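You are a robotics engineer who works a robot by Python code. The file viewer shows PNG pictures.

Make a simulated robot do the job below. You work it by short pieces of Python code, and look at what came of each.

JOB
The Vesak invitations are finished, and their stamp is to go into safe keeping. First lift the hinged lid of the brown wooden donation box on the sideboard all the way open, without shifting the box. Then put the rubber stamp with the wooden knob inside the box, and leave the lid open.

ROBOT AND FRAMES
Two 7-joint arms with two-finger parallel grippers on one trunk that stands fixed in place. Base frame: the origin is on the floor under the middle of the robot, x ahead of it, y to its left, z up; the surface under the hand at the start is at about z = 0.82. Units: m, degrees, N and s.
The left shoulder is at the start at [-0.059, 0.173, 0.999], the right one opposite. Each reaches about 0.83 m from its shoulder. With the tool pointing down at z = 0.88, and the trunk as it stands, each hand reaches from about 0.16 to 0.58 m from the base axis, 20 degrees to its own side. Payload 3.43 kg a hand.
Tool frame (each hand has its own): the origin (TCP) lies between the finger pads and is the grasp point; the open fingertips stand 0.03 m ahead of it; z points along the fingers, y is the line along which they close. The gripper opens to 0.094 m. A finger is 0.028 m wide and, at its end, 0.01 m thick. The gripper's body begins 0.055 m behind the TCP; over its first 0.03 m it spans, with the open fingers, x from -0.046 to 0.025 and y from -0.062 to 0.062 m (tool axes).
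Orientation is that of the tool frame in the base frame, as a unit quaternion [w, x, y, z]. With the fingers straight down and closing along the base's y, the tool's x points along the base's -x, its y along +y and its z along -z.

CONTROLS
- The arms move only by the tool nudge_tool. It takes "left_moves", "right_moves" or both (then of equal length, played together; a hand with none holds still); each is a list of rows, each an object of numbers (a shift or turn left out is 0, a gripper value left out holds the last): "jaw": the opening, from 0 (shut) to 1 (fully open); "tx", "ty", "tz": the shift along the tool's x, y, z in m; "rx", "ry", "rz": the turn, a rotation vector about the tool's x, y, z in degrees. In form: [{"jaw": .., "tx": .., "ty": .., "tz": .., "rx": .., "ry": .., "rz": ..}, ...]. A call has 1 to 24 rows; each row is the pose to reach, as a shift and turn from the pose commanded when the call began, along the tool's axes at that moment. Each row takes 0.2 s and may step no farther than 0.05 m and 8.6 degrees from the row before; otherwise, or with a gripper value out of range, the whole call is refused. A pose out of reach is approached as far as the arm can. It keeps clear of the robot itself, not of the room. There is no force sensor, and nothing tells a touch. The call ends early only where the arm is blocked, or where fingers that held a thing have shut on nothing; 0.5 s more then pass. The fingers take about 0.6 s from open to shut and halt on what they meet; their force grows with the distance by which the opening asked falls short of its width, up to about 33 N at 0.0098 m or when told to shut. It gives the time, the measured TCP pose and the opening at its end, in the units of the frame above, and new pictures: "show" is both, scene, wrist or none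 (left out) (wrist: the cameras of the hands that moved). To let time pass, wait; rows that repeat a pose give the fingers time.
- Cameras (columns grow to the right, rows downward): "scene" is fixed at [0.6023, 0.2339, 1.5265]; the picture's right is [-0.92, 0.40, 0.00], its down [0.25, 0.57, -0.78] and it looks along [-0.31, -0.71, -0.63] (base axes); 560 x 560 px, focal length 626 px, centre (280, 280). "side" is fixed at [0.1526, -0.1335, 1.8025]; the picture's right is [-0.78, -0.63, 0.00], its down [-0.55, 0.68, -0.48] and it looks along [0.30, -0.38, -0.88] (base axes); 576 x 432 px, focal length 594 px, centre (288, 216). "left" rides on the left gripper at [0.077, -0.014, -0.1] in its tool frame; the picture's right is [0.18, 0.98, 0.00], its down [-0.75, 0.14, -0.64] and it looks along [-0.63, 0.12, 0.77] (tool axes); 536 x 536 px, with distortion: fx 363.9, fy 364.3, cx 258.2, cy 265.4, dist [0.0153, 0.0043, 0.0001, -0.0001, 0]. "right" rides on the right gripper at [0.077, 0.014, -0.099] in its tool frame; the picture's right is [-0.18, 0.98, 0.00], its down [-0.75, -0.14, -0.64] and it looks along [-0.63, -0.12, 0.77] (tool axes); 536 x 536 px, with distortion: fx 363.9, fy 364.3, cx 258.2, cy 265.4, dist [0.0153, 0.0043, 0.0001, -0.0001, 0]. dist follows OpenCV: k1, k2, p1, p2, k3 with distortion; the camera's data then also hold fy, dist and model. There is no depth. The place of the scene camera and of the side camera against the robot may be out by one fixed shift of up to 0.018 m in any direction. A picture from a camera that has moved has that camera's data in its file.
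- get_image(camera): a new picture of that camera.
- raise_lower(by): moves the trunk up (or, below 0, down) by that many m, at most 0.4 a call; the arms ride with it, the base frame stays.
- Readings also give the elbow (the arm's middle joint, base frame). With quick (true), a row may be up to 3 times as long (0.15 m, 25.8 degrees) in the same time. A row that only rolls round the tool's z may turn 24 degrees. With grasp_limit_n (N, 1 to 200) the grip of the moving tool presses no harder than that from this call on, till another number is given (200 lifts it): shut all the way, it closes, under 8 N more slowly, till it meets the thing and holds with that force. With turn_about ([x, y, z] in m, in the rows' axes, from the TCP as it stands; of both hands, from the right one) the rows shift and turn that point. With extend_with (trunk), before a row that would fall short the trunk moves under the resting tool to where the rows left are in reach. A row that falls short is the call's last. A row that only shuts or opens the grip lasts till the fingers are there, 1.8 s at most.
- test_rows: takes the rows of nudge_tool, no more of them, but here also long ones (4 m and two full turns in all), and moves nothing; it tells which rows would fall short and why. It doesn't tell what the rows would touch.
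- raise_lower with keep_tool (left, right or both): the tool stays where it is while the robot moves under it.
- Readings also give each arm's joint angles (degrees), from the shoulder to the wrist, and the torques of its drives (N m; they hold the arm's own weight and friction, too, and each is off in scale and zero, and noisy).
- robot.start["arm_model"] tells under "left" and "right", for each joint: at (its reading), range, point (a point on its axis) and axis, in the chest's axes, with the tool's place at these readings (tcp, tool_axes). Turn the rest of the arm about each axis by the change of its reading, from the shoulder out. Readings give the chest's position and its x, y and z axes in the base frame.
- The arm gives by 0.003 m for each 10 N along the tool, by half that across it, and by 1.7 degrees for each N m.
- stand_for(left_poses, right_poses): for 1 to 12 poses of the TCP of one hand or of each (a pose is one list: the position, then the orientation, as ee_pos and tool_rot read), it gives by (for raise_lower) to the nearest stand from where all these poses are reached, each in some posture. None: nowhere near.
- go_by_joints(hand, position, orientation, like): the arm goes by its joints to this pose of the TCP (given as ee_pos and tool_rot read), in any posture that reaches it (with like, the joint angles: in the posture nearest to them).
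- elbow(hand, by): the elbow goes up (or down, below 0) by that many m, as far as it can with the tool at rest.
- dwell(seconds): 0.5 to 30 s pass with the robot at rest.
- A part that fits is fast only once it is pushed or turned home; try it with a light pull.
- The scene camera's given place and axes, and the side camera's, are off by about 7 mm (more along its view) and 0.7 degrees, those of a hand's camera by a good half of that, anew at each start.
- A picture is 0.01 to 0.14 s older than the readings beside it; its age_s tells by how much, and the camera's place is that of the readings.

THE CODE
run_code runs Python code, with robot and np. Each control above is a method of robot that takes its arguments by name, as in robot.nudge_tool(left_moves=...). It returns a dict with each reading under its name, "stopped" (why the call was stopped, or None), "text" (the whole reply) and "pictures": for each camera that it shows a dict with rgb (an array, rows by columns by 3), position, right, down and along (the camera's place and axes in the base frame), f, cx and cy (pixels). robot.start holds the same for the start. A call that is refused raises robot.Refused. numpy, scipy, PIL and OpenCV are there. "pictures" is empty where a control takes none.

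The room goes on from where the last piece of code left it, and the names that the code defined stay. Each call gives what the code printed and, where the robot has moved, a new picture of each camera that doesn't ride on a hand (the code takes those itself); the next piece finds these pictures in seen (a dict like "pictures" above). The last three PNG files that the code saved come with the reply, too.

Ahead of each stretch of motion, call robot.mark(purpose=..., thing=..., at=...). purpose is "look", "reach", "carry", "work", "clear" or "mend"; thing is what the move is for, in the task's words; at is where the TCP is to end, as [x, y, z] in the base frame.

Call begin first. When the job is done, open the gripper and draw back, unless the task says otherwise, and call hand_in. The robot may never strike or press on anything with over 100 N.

Request:
begin()

```text
The code runs in /workdir/runs/start0.
time: 0.0
left_ee_pos: [0.2947, -0.0283, 1.1926]
left_tool_rot: [-0.001, -0.001, 1.0, 0.0]
left_width: 0.0941
left_joint angles: [-53.1, 23.2, -5.9, 60.6, -17.9, 104.8, 42.7]
left_joint torques: [-5.67, -10.97, 3.22, -6.21, -0.19, -0.14, 0.21]
left_elbow: [0.0825, 0.1543, 1.2907]
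right_ee_pos: [0.2052, -0.216, 1.2624]
right_tool_rot: [0.0, 0.001, 1.0, 0.0]
right_width: 0.0943
right_joint angles: [25.5, -14.7, 40.6, 73.8, -12.9, 113.5, 7.3]
right_joint torques: [-1.87, -6.13, 1.52, -4.77, 0.02, -0.04, 0.07]
right_elbow: [-0.0512, -0.2424, 1.3168]
trunk travel left (down, up): [-0.276, 0.059]
chest position: [-0.0882, -0.0008, 1.0043]
chest axes: [[0.9893, -0.0002, -0.146], [0.0002, 1.0, 0.0], [0.146, 0.0, 0.9893]]
at 0 s; pictures: scene, side
```

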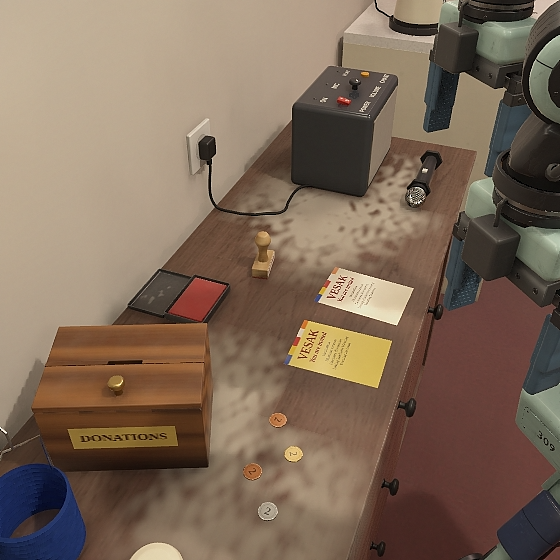

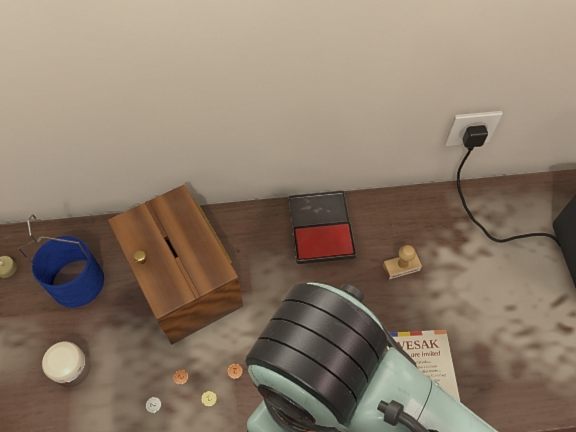

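```python
import numpy as np, cv2, json
from PIL import Image
print(robot.start.keys())
print(robot.start['arm_model'])
P={}
for c in ['scene','side','left','right']:
    r=robot.get_image(camera=c)
    P[c]=r['pictures'][c]
    print(c,{k:v for k,v in P[c].items() if k!='rgb'})
    Image.fromarray(P[c]['rgb']).save(f'{c}0.png')
def crop(p,box,s,name):
    im=Image.fromarray(p['rgb'] if isinstance(p,dict) else p).crop(box); im=im.resize((im.width*s,im.height*s),Image.BICUBIC); im.save(name)
crop(P['scene'],(0,290,260,500),4,'a.png')
```

```text
dict_keys(['stopped', 'text', 'time', 'left_ee_pos', 'left_tool_rot', 'left_width', 'left_joint angles', 'left_joint torques', 'left_elbow', 'right_ee_pos', 'right_tool_rot', 'right_width', 'right_joint angles', 'right_joint torques', 'right_elbow', 'trunk travel left (down, up)', 'chest position', 'chest axes', 'pictures', 'arm_model'])
{'left': {'at': [-53.1, 23.18, -5.86, 60.65, -17.94, 104.76, 42.74], 'range': [[-129.0, 129.0], [-84.0, 118.0], [-147.0, 147.0], [2.0, 147.0], [-164.0, 164.0], [-115.0, 115.0], [-172.0, 172.0]], 'point': [[0.03, 0.1192, -0.1485], [0.03, 0.1734, 0.0], [0.0529, 0.1753, 0.094], [0.1286, 0.1526, 0.3083], [0.1883, 0.104, 0.3746], [0.323, -0.0287, 0.4466], [0.3332, -0.0288, 0.3774]], 'axis': [[0.0, 0.3429, 0.9394], [0.7997, 0.564, -0.2059], [-0.2364, -0.0195, -0.9715], [0.7391, 0.6454, -0.1928], [-0.6657, 0.656, -0.3557], [0.6714, 0.7345, 0.0982], [-0.1454, 0.0006, 0.9894]], 'slides': [False, False, False, False, False, False, False], 'tcp': [0.3528, -0.0288, 0.2438], 'tool_axes': [[-0.9894, -0.0002, -0.1454], [-0.0001, 1.0, -0.0006], [0.1454, -0.0006, -0.9894]]}, 'right': {'at': [25.53, -14.72, 40.56, 73.75, -12.95, 113.49, 7.33], 'range': [[-129.0, 129.0], [-84.0, 118.0], [-147.0, 147.0], [2.0, 147.0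], [-164.0, 164.0], [-115.0, 115.0], [-172.0, 172.0]], 'point': [[0.03, -0.1192, -0.1485], [0.03, -0.1734, 0.0], [0.0078, -0.1956, 0.0915], [-0.0104, -0.2406, 0.3148], [0.0525, -0.2392, 0.3945], [0.2228, -0.2157, 0.5013], [0.2331, -0.2157, 0.4321]], 'axis': [[0.0, 0.3429, -0.9394], [0.431, 0.8477, 0.3094], [-0.2292, -0.2288, 0.9461], [-0.24, 0.9553, 0.1729], [0.8415, 0.1159, 0.5277], [-0.1255, 0.9919, -0.0179], [0.1465, 0.0007, -0.9892]], 'slides': [False, False, False, False, False, False, False], 'tcp': [0.2529, -0.2156, 0.2985], 'tool_axes': [[-0.9892, 0.0008, -0.1465], [0.0007, 1.0, 0.0008], [0.1465, 0.0007, -0.9892]]}}
scene {'position': array([0.6023, 0.2339, 1.5265]), 'right': array([-0.9156,  0.4021,  0.    ]), 'down': array([ 0.2519,  0.5735, -0.7795]), 'along': array([-0.3135, -0.7137, -0.6264]), 'f': 625.8, 'cx': 280.0, 'cy': 280.0, 'age_s': 0.037}
side {'position': array([ 0.1526, -0.1335,  1.8025]), 'right': array([-0.78  , -0.6258,  0.    ]), 'down': array([-0.5481,  0.6831, -0.4826]), 'along': array([ 0.302 , -0.3764, -0.8758]), 'f': 593.5, 'cx': 288.0, 'cy': 216.0, 'age_s': 0.025}
left {'position': array([ 0.22  , -0.0437,  1.2924]), 'right': array([-1.834e-01,  9.830e-01, -7.000e-04]), 'down': array([0.7538, 0.1411, 0.6418]), 'along': array([ 0.6311,  0.1172, -0.7669]), 'f': 363.9, 'cx': 258.2, 'cy': 265.4, 'fy': 364.3, 'dist': array([ 0.0153,  0.0043,  0.0001, -0.0001,  0.    ]), 'model': 'radial', 'age_s': 0.046}
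right {'position': array([ 0.1274, -0.2014,  1.3601]), 'right': array([0.1857, 0.9826, 0.0015]), 'down': array([ 0.7528, -0.1432,  0.6425]), 'along': array([ 0.6316, -0.1182, -0.7663]), 'f': 363.9, 'cx': 258.2, 'cy': 265.4, 'fy': 364.3, 'dist': array([ 0.0153,  0.0043,  0.0001, -0.0001,  0.    ]), 'model': 'radial', 'age_s': 0.028}
at 0 s; pictures: left0.png, right0.png, a.png
```

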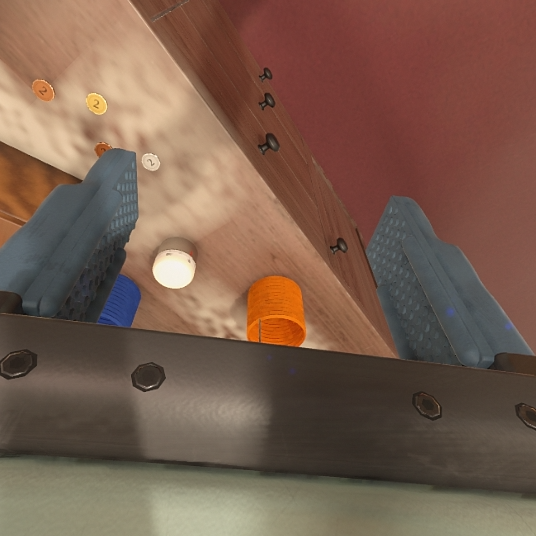

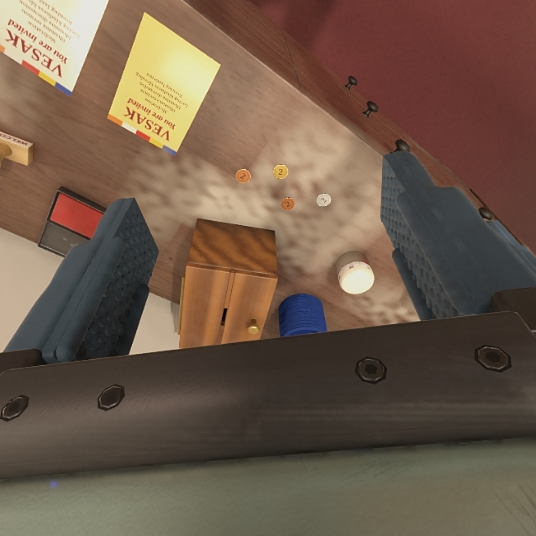

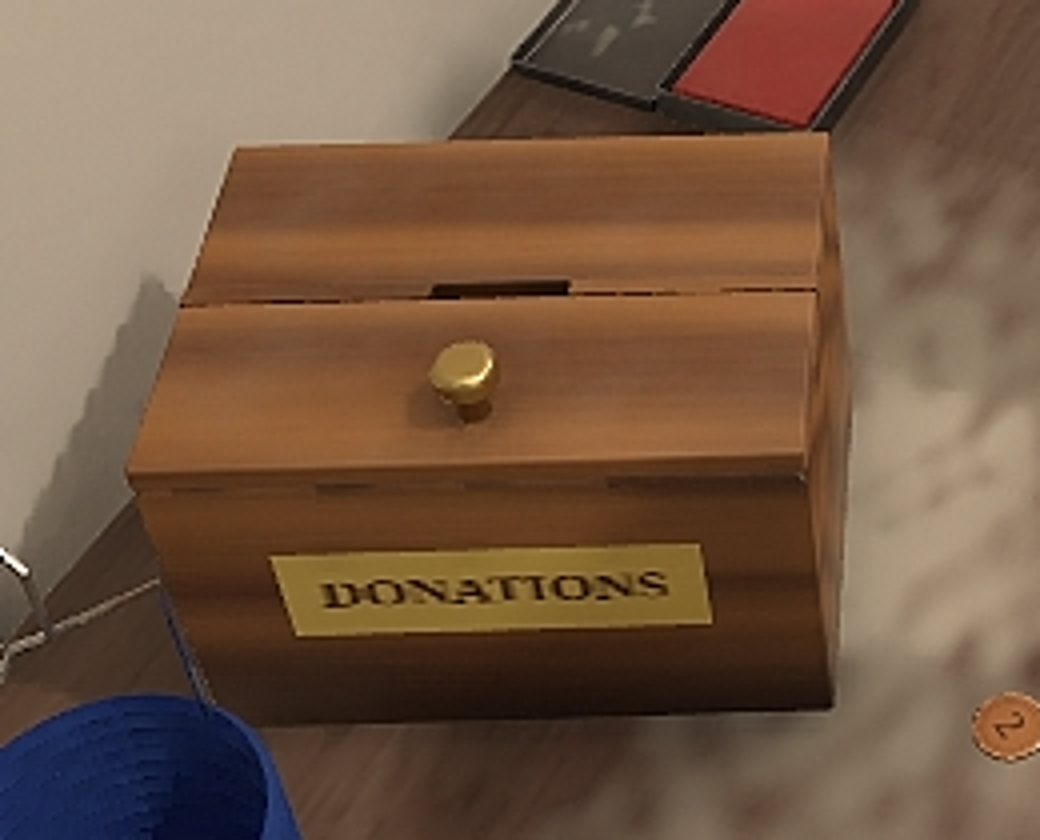

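```python
crop(P['side'],(90,170,290,420),4,'a.png')
crop(P['right'],(160,150,360,360),5,'b.png')
crop(P['scene'],(180,380,340,540),5,'c.png')
```

```text
at 0 s; pictures: a.png, b.png, c.png
```

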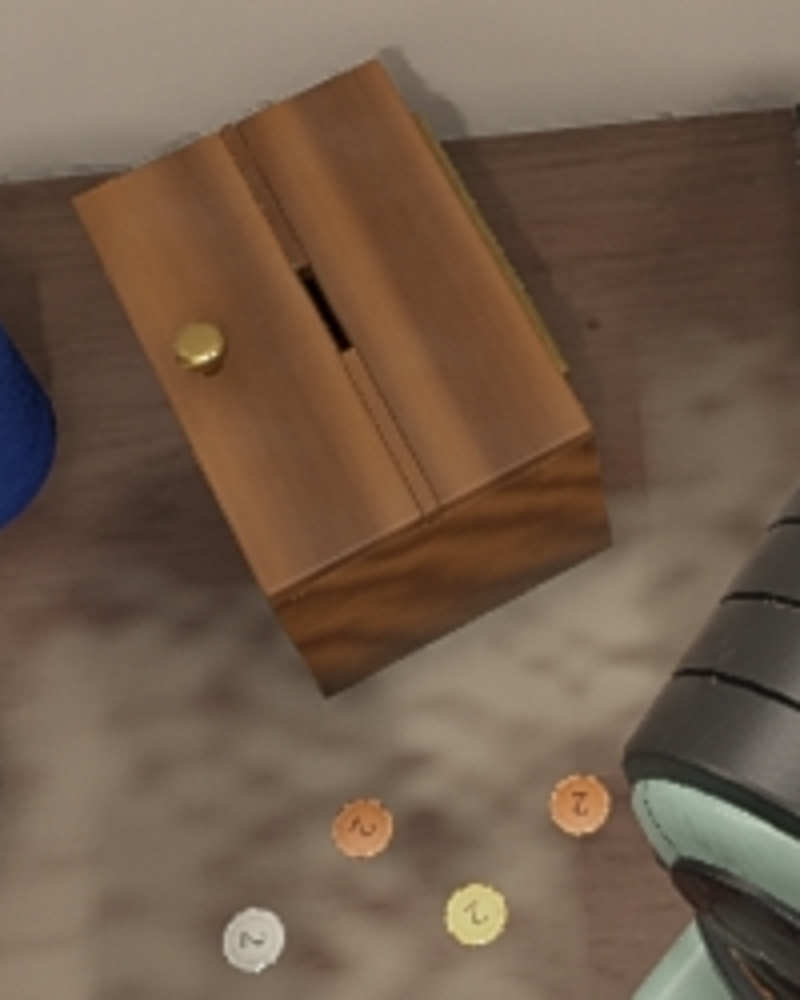

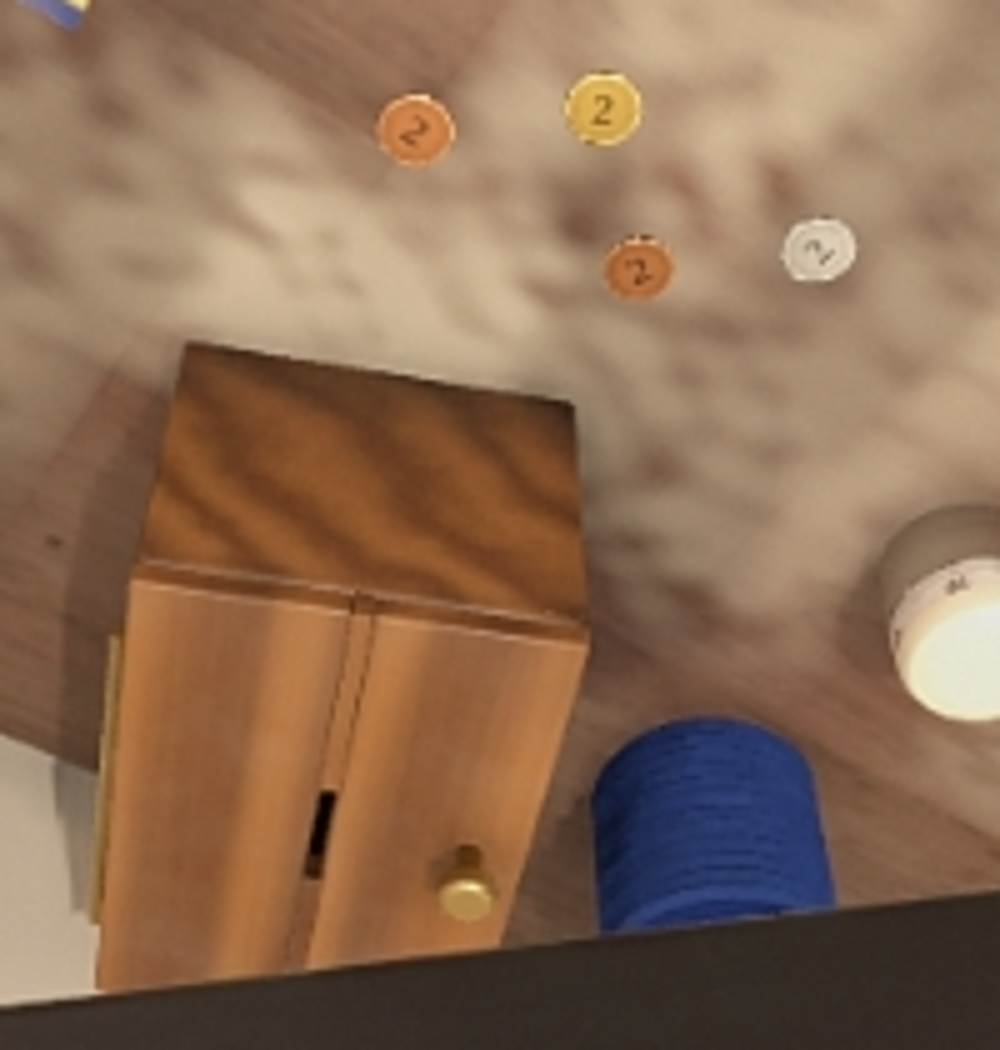

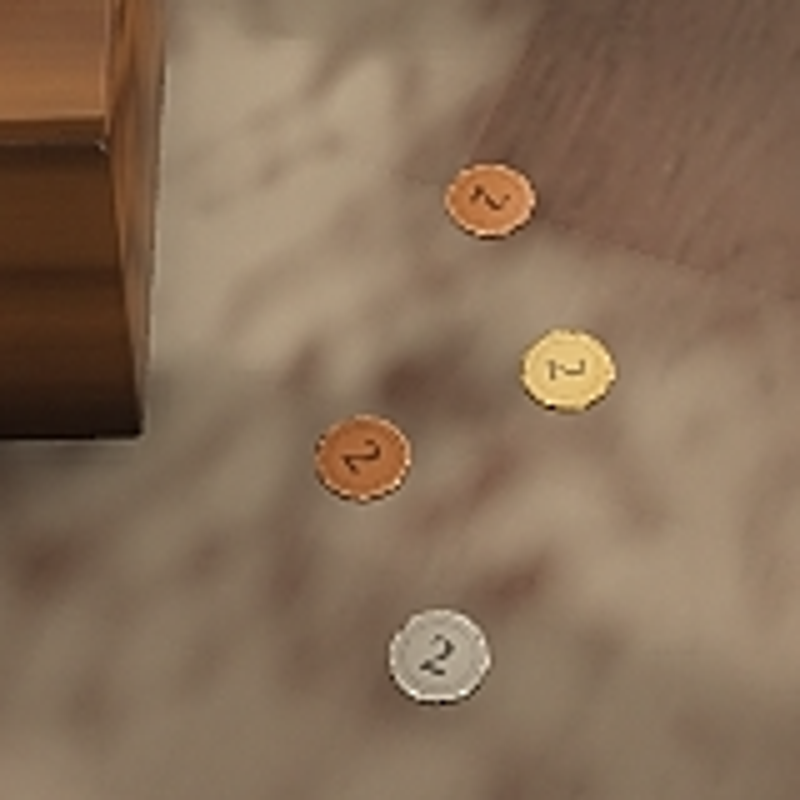

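```python
crop(P['scene'],(230,215,430,405),5,'a.png')
crop(P['side'],(270,180,470,380),5,'b.png')
crop(P['right'],(0,0,250,260),4,'c.png')
```

```text
at 0 s; pictures: a.png, b.png, c.png
```

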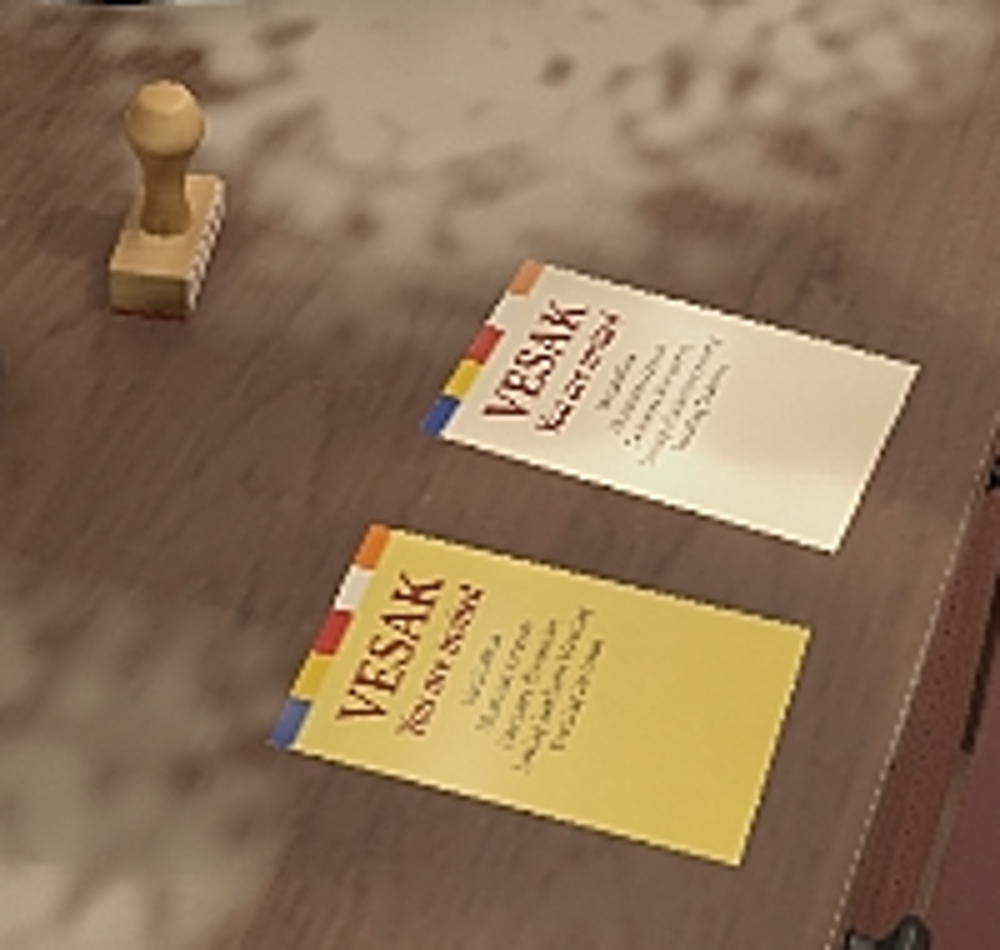

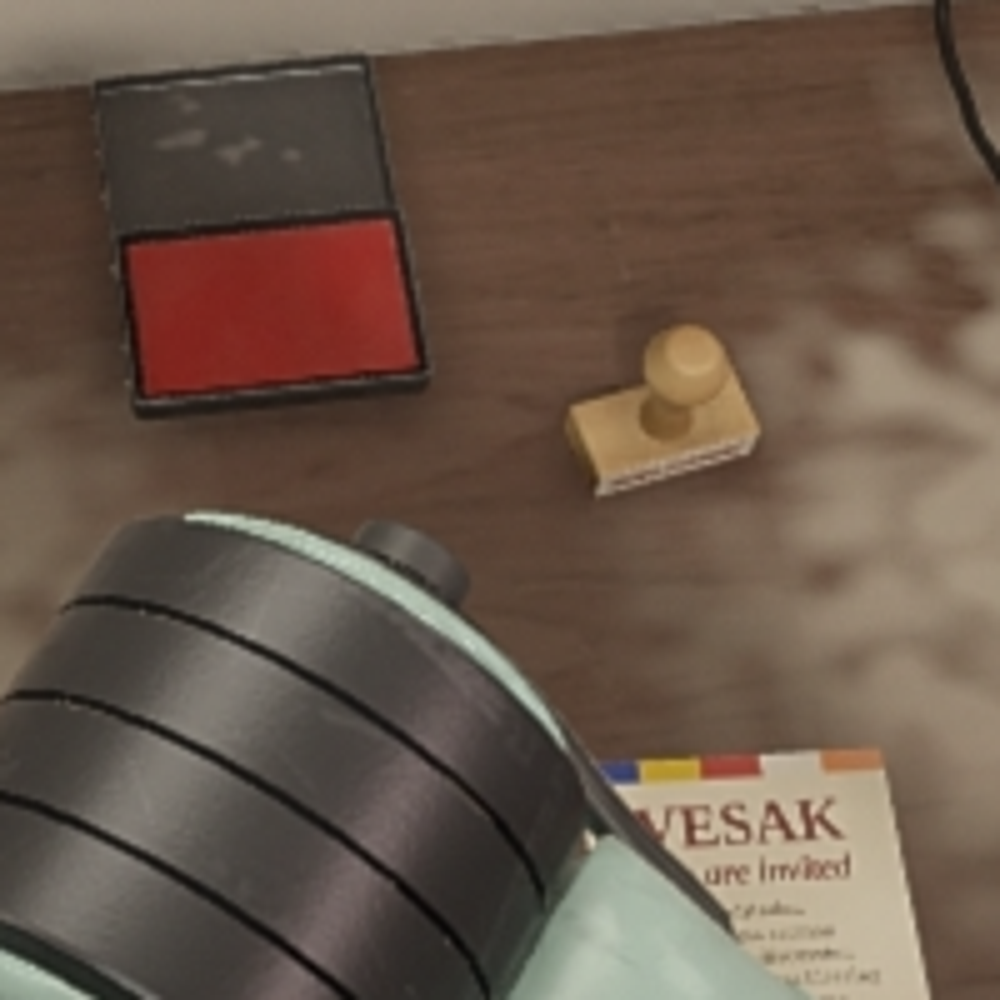

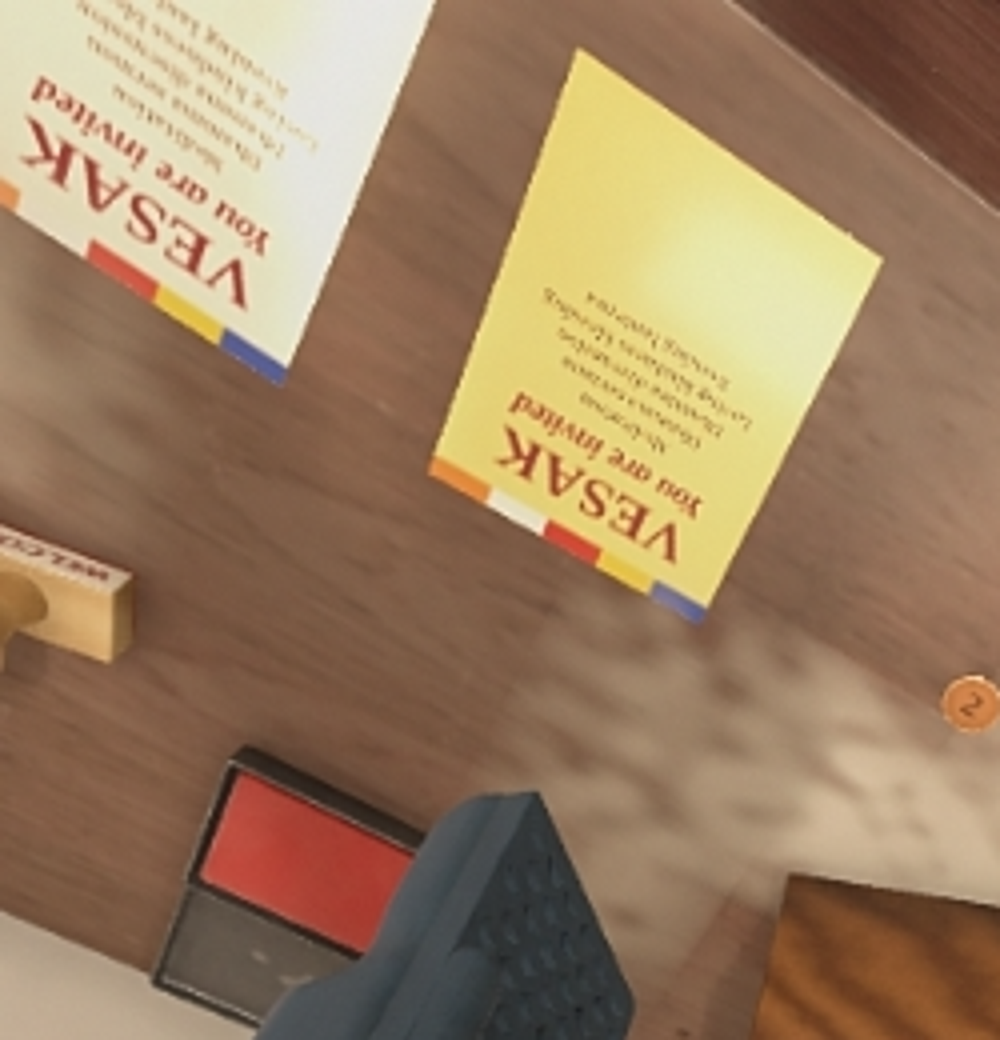

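```python
from scipy.spatial.transform import Rotation as R
from scipy.optimize import least_squares
np.set_printoptions(precision=4,suppress=True,linewidth=150)
def camR(p): 
    M=np.array([p['right'],p['down'],p['along']]).T
    u,_,v=np.linalg.svd(M); return u@v
def proj(p,X,d=np.zeros(6)):
    Rc=camR(p); t=np.array(p['position'])+Rc@d[:3]; Rc=Rc@R.from_rotvec(d[3:]).as_matrix()
    Y=(np.atleast_2d(X)-t)@Rc
    x=Y[:,0]/Y[:,2]; y=Y[:,1]/Y[:,2]
    if 'dist' in p:
        k1,k2,p1,p2,k3=p['dist']; r2=x*x+y*y; s=1+k1*r2+k2*r2*r2
        x,y=x*s+2*p1*x*y+p2*(r2+2*x*x), y*s+p1*(r2+2*y*y)+2*p2*x*y
    return np.c_[p['f']*x+p['cx'],p.get('fy',p['f'])*y+p['cy']]
def ray(p,uv,d=np.zeros(6)):
    Rc=camR(p); t=np.array(p['position'])+Rc@d[:3]; Rc=Rc@R.from_rotvec(d[3:]).as_matrix()
    K=np.array([[p['f'],0,p['cx']],[0,p.get('fy',p['f']),p['cy']],[0,0,1]])
    xy=cv2.undistortPoints(np.array([[uv]],float),K,np.array(p.get('dist',np.zeros(5)),float))[0,0]
    v=Rc@np.r_[xy,1]; return t,v/np.linalg.norm(v)
def onz(p,uv,z,d=np.zeros(6)):
    t,v=ray(p,uv,d); return t+v*(z-t[2])/v[2]
V={'scene':('scene',P['scene']),'side':('side',P['side']),'left':('left',P['left']),'right':('right',P['right'])}
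A=lambda u,v:(230+u/5,215+v/5); B=lambda u,v:(270+u/5,180+v/5); C=lambda u,v:(u/4,v/4)
obs={
'c1':dict(scene=(278,420),side=(235,371),right=(243.2,176),left=(43.5,90.5)),
'c2':dict(scene=(293.6,454),side=(209,398.5),right=(280.6,171.7),left=(96.8,103.5)),
'c3':dict(scene=(252.6,471.6),side=(180.6,377),right=(287.8,203.6)),
'c4':dict(scene=(267.8,511.2),side=(153.4,405),right=(323.8,199.8),left=(151,161.8)),
'NFT':dict(scene=(201.3,403.8),side=(158,319.3),right=(277.6,279)),
'NHT':dict(scene=(207,323),side=(238,276.8),right=(186.4,265.4)),
'FFT':dict(scene=(32,407.5),side=(108.3,220.3)),
'FHT':dict(scene=(59,327.3),side=(184.5,184.5)),
'NFB':dict(scene=(208.5,467),side=(172,344.5),right=(274.8,230.6)),
'NHB':dict(side=(243,306),right=(197.6,218.2)),
'knobtop':dict(scene=(116,381),side=(139.7,255.7),right=(253.2,330.2)),
'y1':dict(scene=A(268,742),right=C(701,625)),
'y2':dict(scene=A(372,523),right=C(428,472)),
'y3':dict(scene=A(811,631),right=C(578,48)),
'y4':dict(scene=A(739,866),right=C(883,261)),
'w1':dict(scene=A(421,429),right=C(281,386)),
'w2':dict(scene=A(527,259),side=B(881,749)),
's1':dict(scene=A(110,267),side=B(570,407),right=C(109,661)),
's2':dict(scene=A(186,279),side=B(600,479),right=C(113,594)),
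's3':dict(scene=A(223,179),side=B(761,428)),
'sball':dict(scene=A(165,120),side=B(685,365)),
}
flat=['c1','c2','c3','c4','y1','y2','y3','y4','w1','w2','NFB','NHB']
def tri(o,D=None):
    M=np.zeros((3,3));b=np.zeros(3)
    for k,uv in o.items():
        t,v=ray(V[k][1],uv,D[V[k][0]] if D else np.zeros(6)); Q=np.eye(3)-np.outer(v,v); M+=Q;b+=Q@t
    return np.linalg.solve(M,b)
cams=['scene','side','left','right']
def BA(verbose=True):
    names=list(obs)
    x0=np.r_[np.zeros(24),np.zeros(3),0.82,np.concatenate([tri(obs[n]) for n in names])]
    def f(x):
        D={c:x[6*i:6*i+6] for i,c in enumerate(cams)}; sh=x[24:27]; z=x[27]; X=x[28:].reshape(-1,3); r=[]
        for n,Xi in zip(names,X):
            for k,uv in obs[n].items(): r+=list((proj(V[k][1],Xi,D[V[k][0]])[0]-uv)/0.6)
            if n in flat: r.append((Xi[2]-z-(0.002 if n[0]=='c' else 0))/0.0007)
        for c in cams:
            d=D[c]
            if c in('scene','side'): r+=list((d[:3]-camR(P[c]).T@sh)/np.array([.005,.005,.008]))+list(d[3:]/np.radians(.5))
            else: r+=list(d[:3]/np.array([.0025,.0025,.004]))+list(d[3:]/np.radians(.3))
        r+=list(sh/.008); r.append((z-.82)/.006)
        return np.array(r)
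    s=least_squares(f,x0,x_scale=0.01); x=s.x
    D={c:x[6*i:6*i+6] for i,c in enumerate(cams)}; X=dict(zip(names,x[28:].reshape(-1,3)))
    if verbose:
        print('cost',s.cost,len(s.fun),'shift',x[24:27],'z',x[27])
        for c in cams: print(c,D[c][:3],np.degrees(D[c][3:]))
        for n in names: print(n,X[n],max(np.linalg.norm(proj(V[k][1],X[n],D[V[k][0]])[0]-uv) for k,uv in obs[n].items()).round(2))
    return D,X,x[27]
D,X,ZT=BA()
for a,b in [('NFT','NHT'),('FFT','FHT'),('NFT','FFT'),('NHT','FHT'),('NFB','NHB'),('s1','s2'),('s2','s3')]:
    v=X[b]-X[a]; print(a,b,np.linalg.norm(v),np.degrees(np.arctan2(v[1],v[0])))
```

```text
cost 6.0875774986952464 150 shift [0.0032 0.003  0.0039] z 0.8219310495394875
scene [-0.0022 -0.0005 -0.0063] [-0.4351  0.0131 -0.2697]
side [-0.0057 -0.0018 -0.0073] [0.2649 0.0559 0.1504]
left [-0.0003 -0.001   0.0006] [ 0.0743 -0.0521  0.1176]
right [0.0002 0.0002 0.0001] [-0.0747  0.0934 -0.0906]
c1 [ 0.384  -0.2725  0.8239] 0.22
c2 [ 0.3874 -0.2125  0.8239] 0.14
c3 [ 0.4473 -0.209   0.8238] 0.32
c4 [ 0.4508 -0.149   0.8239] 0.37
NFT [ 0.4975 -0.2397  0.9499] 0.61
NHT [ 0.4474 -0.368   0.9505] 0.45
FFT [ 0.681  -0.311   0.9515] 0.11
FHT [ 0.6321 -0.4409  0.9488] 0.03
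NFB [ 0.4977 -0.2396  0.822 ] 0.29
NHB [ 0.448  -0.3675  0.8219] 0.15
knobtop [ 0.5833 -0.2937  0.972 ] 0.21
y1 [ 0.3331 -0.3688  0.8221] 0.3
y2 [ 0.2611 -0.446   0.822 ] 0.15
y3 [ 0.1535 -0.3451  0.8219] 0.13
y4 [ 0.2252 -0.2686  0.822 ] 0.19
w1 [ 0.2253 -0.4825  0.822 ] 0.09
w2 [ 0.147  -0.553   0.8218] 0.28
s1 [ 0.2995 -0.5841  0.8426] 0.31
s2 [ 0.2764 -0.5683  0.8414] 0.37
s3 [ 0.2416 -0.6194  0.8412] 0.46
sball [ 0.2712 -0.6     0.8884] 0.06
NFT NHT 0.13765632951851212 -111.33962208636275
FFT FHT 0.13885804706164784 -110.63840044626765
NFT FFT 0.19683701995910324 -21.20929248254139
NHT FHT 0.19853796013643008 -21.54693406320492
NFB NHB 0.13721471576139918 -111.22070086607953
s1 s2 0.027992981127305975 145.54853803447287
s2 s3 0.061872992595339515 -124.24378070435633
at 0 s; pictures: none, as the robot has not moved
```

```python
cen=np.mean([X[k] for k in['NFT','NHT','FFT','FHT']],0); print(cen)
ang=np.radians(-21.2); U=np.array([np.cos(ang),np.sin(ang),0]); N=np.array([-U[1],U[0],0]); Z=np.array([0,0,1.])
def loc(p): return np.array([(p-cen)@U,(p-cen)@N,p[2]])
for k in ['NFT','NHT','FFT','FHT','NFB','NHB','knobtop']: print(k,loc(X[k]))
h1=tri(dict(side=(90+417/4,170+113/4),right=(160+96/5,150+922/5)),D); h2=tri(dict(side=(90+566/4,170+374/4),right=(160+115/5,150+636/5)),D)
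print(loc(h1),loc(h2))
for uv in [(0,224),(100,214.5),(250,200),(440,181)]: print('wall',onz(P['side'],uv,ZT,D['side']),loc(onz(P['side'],uv,ZT,D['side'])))
def q2R(q): return R.from_quat([q[1],q[2],q[3],q[0]])
def R2q(r): q=r.as_quat(); return [q[3],q[0],q[1],q[2]]
def toolR(head,tilt,roll=0):
    # tilt: degrees below horizontal
    h=np.radians(head);t=np.radians(tilt)
    z=np.array([np.cos(h)*np.cos(t),np.sin(h)*np.cos(t),-np.sin(t)]); y=np.array([-np.sin(h),np.cos(h),0]); x=np.cross(y,z)
    return R.from_matrix(np.c_[x,y,z])*R.from_euler('z',roll,degrees=True)
cmd=[np.array(robot.start['right_ee_pos']),q2R(robot.start['right_tool_rot'])]
def rows(poses,base=None):
    p0,r0=base or cmd; out=[]
    for ps in poses:
        t=r0.inv().apply(ps[0]-p0); rv=(r0.inv()*ps[1]).as_rotvec(degrees=True)
        d=dict(zip(['tx','ty','tz','rx','ry','rz'],map(float,np.r_[t,rv])))
        if len(ps)>2 and ps[2] is not None: d['jaw']=float(ps[2])
        out.append(d)
    return out
H=cen-0.072*N; H[2]=0.942
def swing(p,r,a):
    Q=R.from_rotvec(U*np.radians(a)); return H+Q.apply(p-H),Q*r
K=X['knobtop']-[0,0,.005]
for tilt in [35,45,55]:
    r=toolR(-21.2,tilt); p=K-r.apply([0.003,0,0.02])
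    ps=[(p-r.apply([0,0,.08]),r),(p,r)]+[swing(p,r,a) for a in range(10,121,10)]
    print(tilt,p,robot.test_rows(right_moves=rows(ps))['text'])
crop(P['side'],(170,180,250,290),9,'a.png')
crop(P['right'],(165,250,285,355),9,'b.png')
crop(P['scene'],(90,360,140,410),16,'c.png')
```

```text
[ 0.5645 -0.3399  0.9502]
NFT [-0.0987  0.0691  0.9499]
NHT [-0.099  -0.0685  0.9505]
FFT [0.0982 0.0691 0.9515]
FHT [ 0.0995 -0.0697  0.9488]
NFB [-0.0986  0.0694  0.822 ]
NHB [-0.0986 -0.0679  0.8219]
knobtop [0.0008 0.0499 0.972 ]
[ 0.0696 -0.0724  0.9435] [-0.0707 -0.0718  0.9452]
wall [ 0.9144 -0.2052  0.8219] [0.2775 0.2521 0.8219]
wall [ 0.7818 -0.3372  0.8219] [0.2016 0.0811 0.8219]
wall [ 0.5789 -0.5402  0.8219] [ 0.0858 -0.1816  0.8219]
wall [ 0.3145 -0.8067  0.8219] [-0.0644 -0.5256  0.8219]
35 [ 0.5696 -0.2884  0.9809] every row is in reach
45 [ 0.5721 -0.2893  0.9832] every row is in reach
55 [ 0.5749 -0.2904  0.9851] every row is in reach
at 0 s; pictures: scene, side, a.png, b.png, c.png
```

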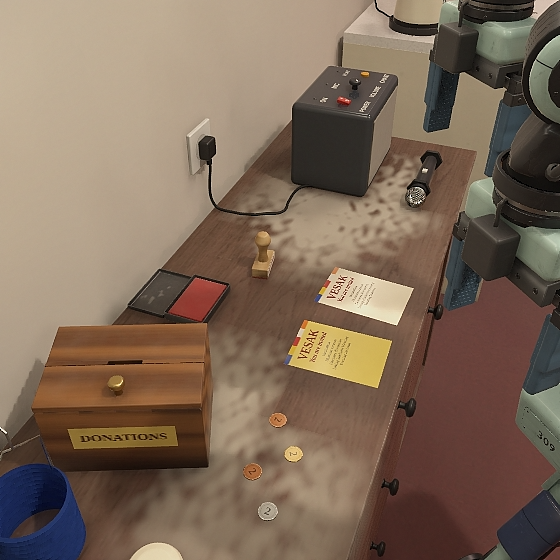

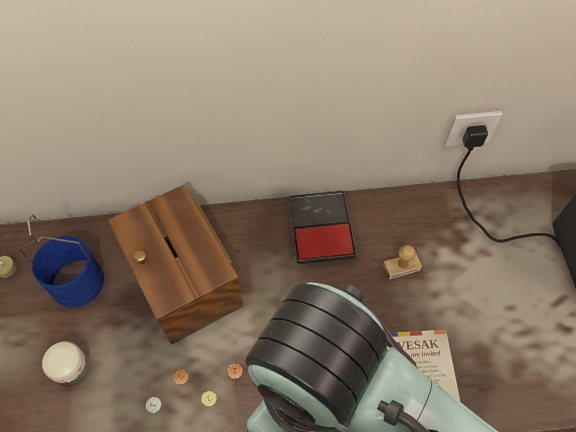

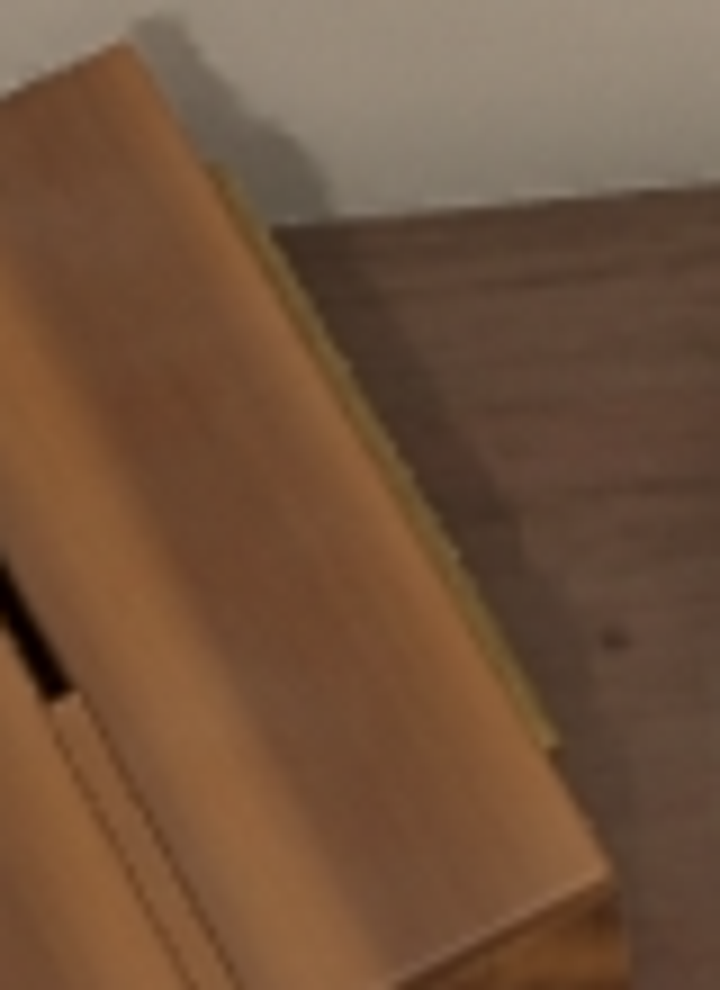

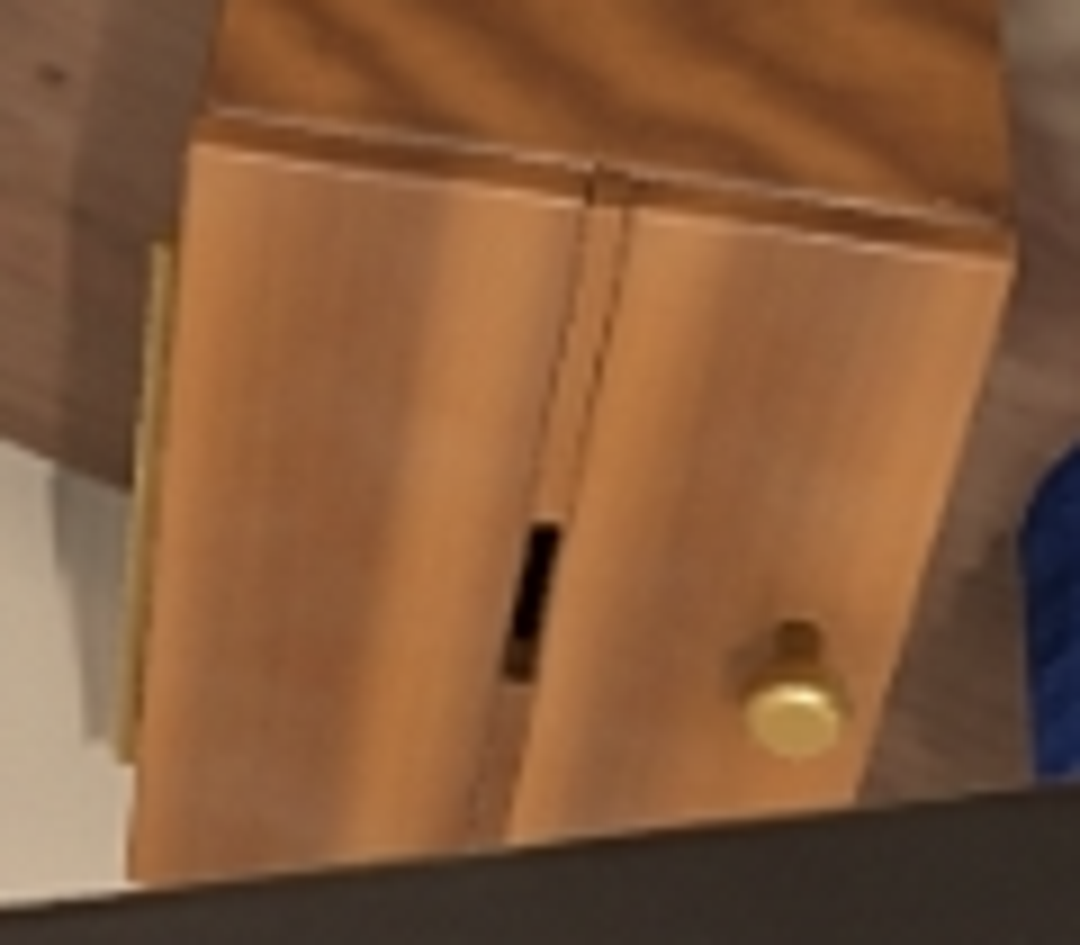

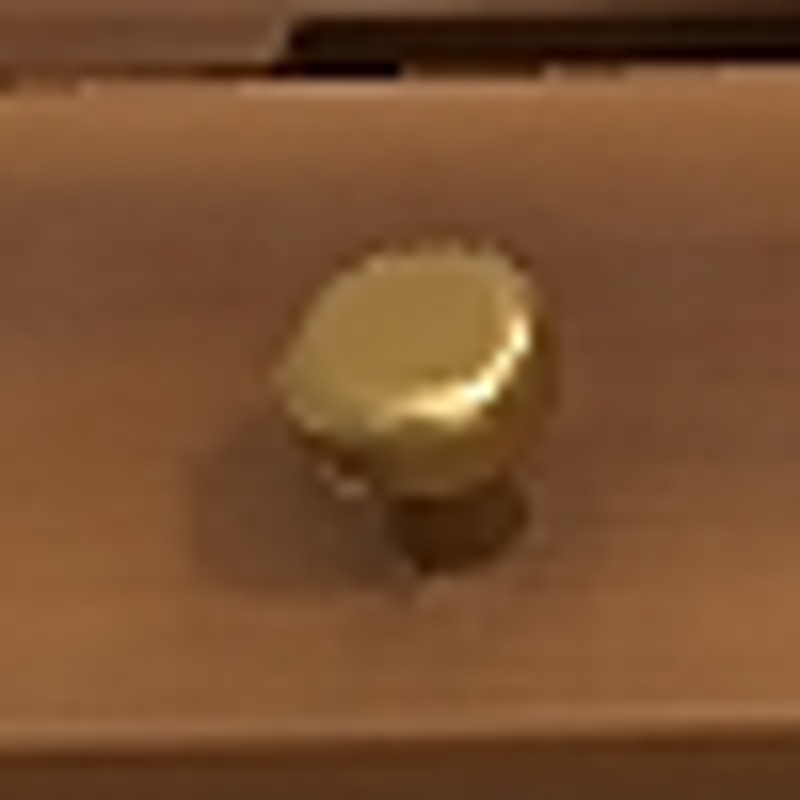

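```python
S=X['sball']
for head in [-21,-35,-50]:
  for tilt in [90,80]:
    r=toolR(head,tilt)
    G=cen-0.025*U+0.012*N; G[2]=0.905
    ps=[(S+[0,0,.12],r),(S+[0,0,.008],r),(S+[0,0,.17],r),(G+[0,0,.15],toolR(-21,tilt)),(G,toolR(-21,tilt))]
    print(head,tilt,robot.test_rows(right_moves=rows(ps))['text'])
for uv in [(292,184),(364,197),(393,150)]: print('amp',onz(P['scene'],uv,ZT,D['scene']))
print(robot.stand_for(right_poses=[list(map(float,np.r_[G,R2q(toolR(-21,90))])),list(map(float,np.r_[G+[0,0,.15],R2q(toolR(-21,90))])),list(map(float,np.r_[S,R2q(toolR(-35,90))]))]))
```

```text
-21 90 right hand would fall short: row 4, 5 (row 4: the arm is stretched; short by 0.128 m and 0.0 degrees; the last pose is in reach with the trunk moved by 0.05 m; with extend_with the robot looks for a place from which the rows are in reach)
-21 80 right hand would fall short: row 4 (row 4: the arm is stretched; short by 0.036 m and 0.0 degrees; another posture of the arm reaches the last pose; with extend_with the robot looks for a place from which the rows are in reach)
-35 90 right hand would fall short: row 4, 5 (row 4: the arm is stretched; short by 0.126 m and 5.0 degrees; the last pose is in reach with the trunk moved by 0.05 m; with extend_with the robot looks for a place from which the rows are in reach)
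-35 80 right hand would fall short: row 4 (row 4: the arm is stretched; short by 0.036 m and 1.0 degrees; another posture of the arm reaches the last pose; with extend_with the robot looks for a place from which the rows are in reach)
-50 90 right hand would fall short: row 4, 5 (row 4: the arm is stretched; short by 0.126 m and 9.0 degrees; the last pose is in reach with the trunk moved by 0.05 m; with extend_with the robot looks for a place from which the rows are in reach)
-50 80 right hand would fall short: row 4 (row 4: the arm is stretched; short by 0.035 m and 2.0 degrees; another posture of the arm reaches the last pose; with extend_with the robot looks for a place from which the rows are in reach)
amp [ 0.0984 -0.8545  0.8219]
amp [-0.0209 -0.7445  0.8219]
amp [-0.1909 -0.904   0.8219]
{'stopped': None, 'text': 'by: None', 'by': None, 'pictures': {}}
at 0 s; pictures: scene, side
```

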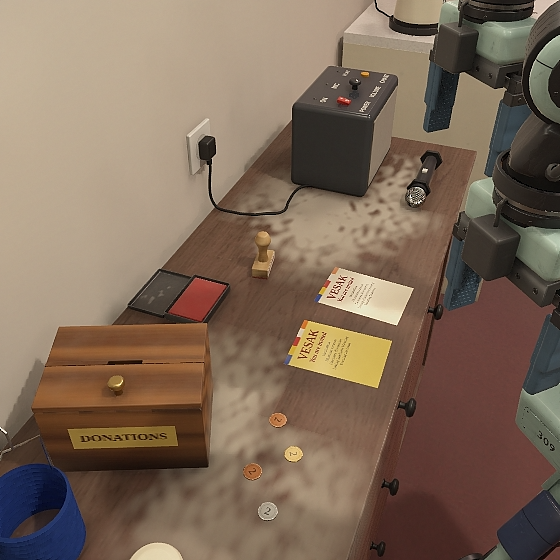

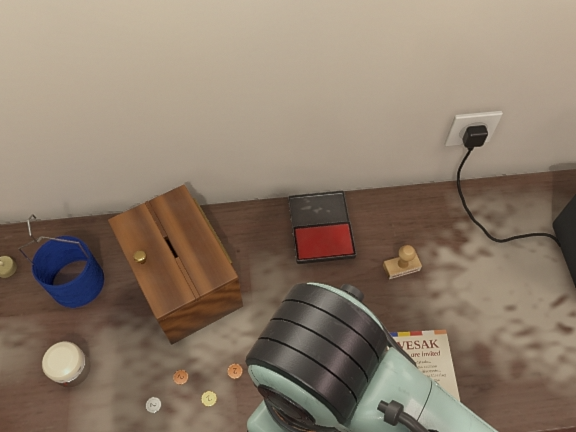

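```python
from scipy.spatial.transform import Slerp
def ease(n): 
    t=np.arange(1,n+1)/n; return t*t*(3-2*t)
jawc=[1.0]
def line(p1,r1,n,jaw=None,start=None):
    p0,r0=start or cmd; sl=Slerp([0,1],R.concatenate([r0,r1]))
    return [(p0+(p1-p0)*s,sl(min(s,1)),None if jaw is None else jawc[0]+(jaw-jawc[0])*s) for s in ease(n)]
def go(poses,show='wrist',**kw):
    global last
    last=robot.nudge_tool(right_moves=rows(poses),show=show,**kw)
    cmd[0],cmd[1]=np.array(poses[-1][0]),poses[-1][1]
    for ps in poses:
        if len(ps)>2 and ps[2] is not None: jawc[0]=ps[2]
    print('stopped',last['stopped']); print('\n'.join(l for l in last['text'].split('\n') if not l.startswith('left_')))
    print('err',np.array(last['right_ee_pos'])-cmd[0],(cmd[1].inv()*q2R(last['right_tool_rot'])).as_rotvec(degrees=True))
    return last
rk=toolR(-21.2,45); pk=K-rk.apply([0.003,0,0.02])
pre=pk-rk.apply([0,0,.06])
ps=line(pre,rk,14,jaw=0.55)
t=robot.test_rows(right_moves=rows(ps))['text']; print(t)
if 'every row' in t:
    robot.mark(purpose='reach',thing='lid of the donation box',at=list(map(float,pk)))
    go(ps); W1=last['pictures']['right']; crop(W1,(0,0,536,536),2,'a.png')
```

```text
every row is in reach
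stopped None
time: 3.6
right_ee_pos: [0.5321, -0.2734, 1.0261]
right_tool_rot: [0.376, 0.169, 0.908, -0.07]
right_width: 0.0513
right_joint angles: [21.5, 20.9, 34.8, 89.7, -78.1, 43.4, 66.5]
right_joint torques: [-4.04, -15.52, 4.2, -5.08, -0.47, -0.45, 0.01]
right_elbow: [0.1163, -0.3065, 1.2381]
right joints allow a turn about the tool's z of: [100.0, -240.0]
trunk travel left (down, up): [-0.276, 0.059]
chest position: [-0.0882, -0.0008, 1.0041]
chest axes: [[0.9893, 0.0, -0.1461], [0.0, 1.0, 0.0], [0.1461, 0.0, 0.9893]]
err [-0.0004  0.0006  0.0005] [-0.0781  0.0111 -0.0808]
at 4 s; pictures: scene, side, a.png
```

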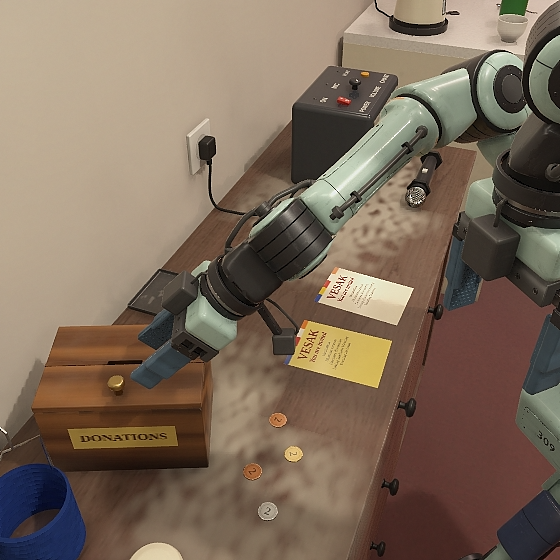

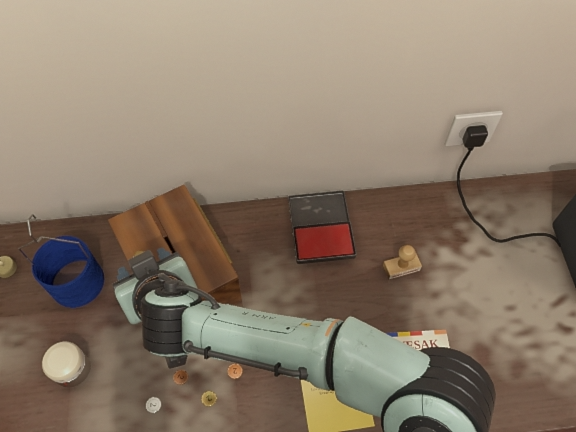

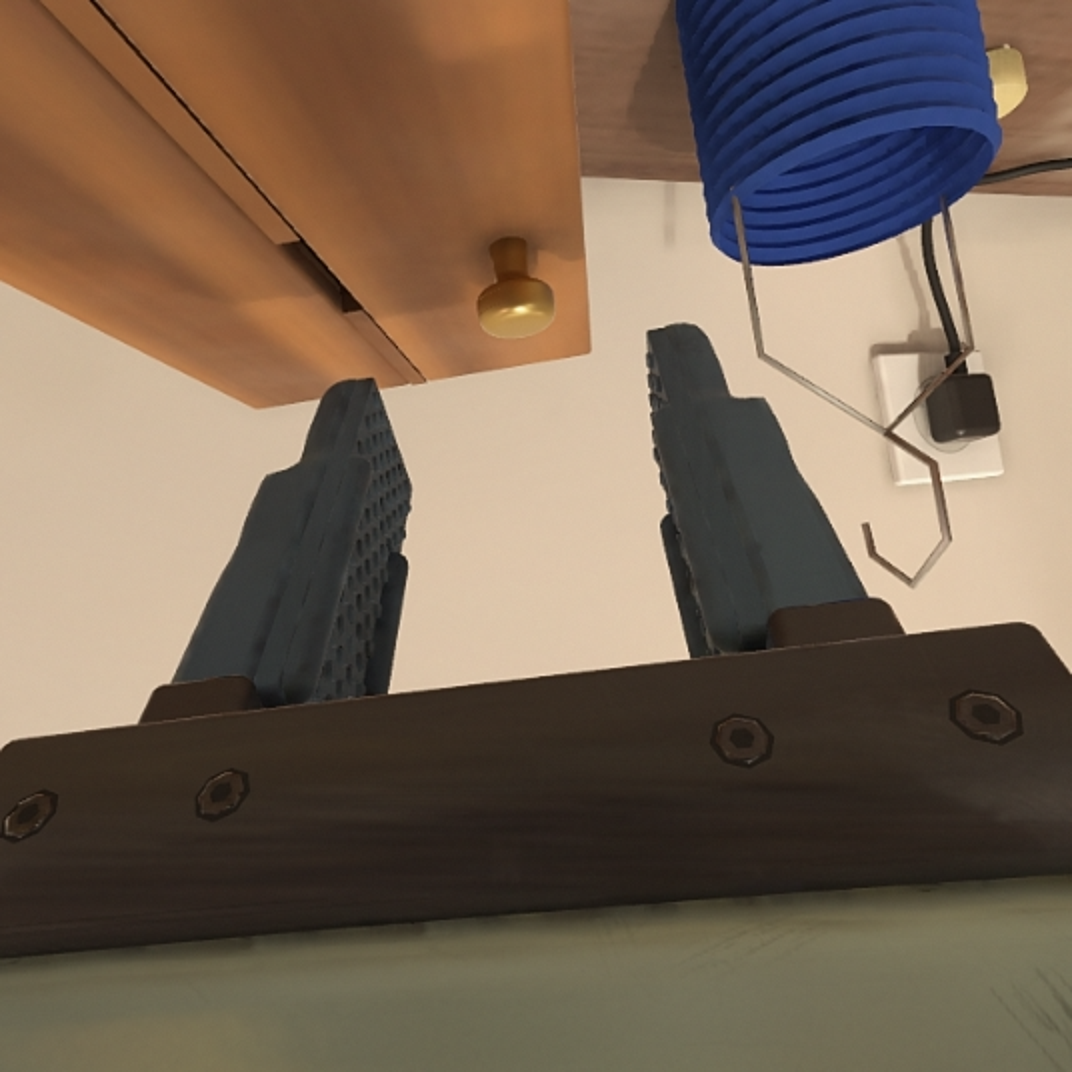

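```python
V['w1']=('right',W1)
print(proj(W1,np.array([X['FFT'],X['FHT'],X['knobtop'],K]),D['right'])*2)
obs['FFT']['w1']=(591/2,353/2); obs['FHT']['w1']=(257/2,409/2)
obs['khead']=dict(w1=(516/2,307/2),scene=(90+418/16,360+368/16),side=(90+199/4,170+346/4),right=(165+796/9,250+710/9))
obs['slotN']=dict(w1=(302/2,239/2),right=(165+561/9,250+525/9),side=(90+342/4,170+353/4))
obs['slotF']=dict(w1=(363/2,309/2),right=(165+531/9,250+682/9),side=(90+295/4,170+270/4))
D,X,ZT=BA()
cen=np.mean([X[k] for k in['NFT','NHT','FFT','FHT']],0); print(cen)
for k in ['NFT','NHT','FFT','FHT','NFB','NHB','knobtop','khead','slotN','slotF']: print(k,loc(X[k]))
def overlay(p,pts,d,box,s,name,lines=()):
    im=np.array(Image.fromarray(p['rgb']).crop(box).resize(((box[2]-box[0])*s,(box[3]-box[1])*s),Image.BICUBIC))
    uv=(proj(p,np.array(pts),d)-box[:2])*s
    for a,b in lines: cv2.line(im,tuple(np.round(uv[a]).astype(int).tolist()),tuple(np.round(uv[b]).astype(int).tolist()),(0,255,0),1,cv2.LINE_AA)
    for u,v in uv: cv2.circle(im,(int(round(u)),int(round(v))),3,(255,0,0),-1)
    Image.fromarray(im).save(name)
def fing(r):
    p=np.array(r['right_ee_pos']);q=q2R(r['right_tool_rot']);w=r['right_width']/2
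    return [p+q.apply([x,y,z]) for y in(-w,w) for x,z in[(.014,-.03),(.014,.03),(-.014,.03),(-.014,-.03)]]
FL=[(0,1),(1,2),(2,3),(4,5),(5,6),(6,7)]
overlay(W1,fing(last),D['right'],(100,100,420,380),3,'a.png',FL)
overlay(seen['scene'],fing(last),D['scene'],(90,240,320,420),5,'b.png',FL)
```

```text
[[588.2468 359.0344]
 [250.5288 410.0736]
 [512.7611 330.0502]
 [510.2331 311.1406]]
cost 8.655794003123809 174 shift [0.0045 0.0042 0.0044] z 0.8188668735271081
scene [-0.0034  0.0015 -0.0099] [-0.3975 -0.0631 -0.2359]
side [-0.0067 -0.0025 -0.0091] [0.3259 0.0486 0.1067]
left [-0.0002 -0.0005  0.0013] [ 0.0149 -0.0149  0.0956]
right [-0.0004  0.0015  0.0007] [-0.0279  0.1434 -0.1176]
c1 [ 0.3864 -0.2733  0.8208] 0.21
c2 [ 0.3898 -0.2129  0.8208] 0.14
c3 [ 0.4501 -0.2093  0.8207] 0.32
c4 [ 0.4536 -0.1489  0.8209] 0.36
NFT [ 0.5005 -0.2401  0.9477] 0.65
NHT [ 0.4502 -0.3691  0.9484] 0.42
FFT [ 0.6851 -0.3117  0.9492] 0.24
FHT [ 0.6356 -0.4412  0.9486] 0.5
NFB [ 0.5007 -0.2401  0.819 ] 0.3
NHB [ 0.4509 -0.3687  0.8188] 0.17
knobtop [ 0.5867 -0.2943  0.9699] 0.22
y1 [ 0.3353 -0.3702  0.8191] 0.31
y2 [ 0.263  -0.4479  0.8189] 0.17
y3 [ 0.1546 -0.3464  0.8188] 0.19
y4 [ 0.2267 -0.2694  0.8189] 0.18
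w1 [ 0.227  -0.4847  0.8189] 0.11
w2 [ 0.1483 -0.5555  0.8188] 0.24
s1 [ 0.3016 -0.5866  0.8399] 0.32
s2 [ 0.2784 -0.5707  0.8387] 0.35
s3 [ 0.2435 -0.6221  0.8386] 0.46
sball [ 0.2732 -0.6025  0.8861] 0.06
khead [ 0.5873 -0.2944  0.9658] 0.54
slotN [ 0.5501 -0.3307  0.9488] 0.28
slotF [ 0.5905 -0.3462  0.9491] 0.19
[ 0.5679 -0.3405  0.9485]
NFT [-0.0991  0.0692  0.9477]
NHT [-0.0994 -0.0692  0.9484]
FFT [0.0989 0.0693 0.9492]
FHT [ 0.0996 -0.0694  0.9486]
NFB [-0.0989  0.0694  0.819 ]
NHB [-0.0989 -0.0686  0.8188]
knobtop [0.0009 0.0499 0.9699]
khead [0.0014 0.05   0.9658]
slotN [-0.0201  0.0027  0.9488]
slotF [0.0231 0.0029 0.9491]
at 4 s; pictures: a.png, b.png
```

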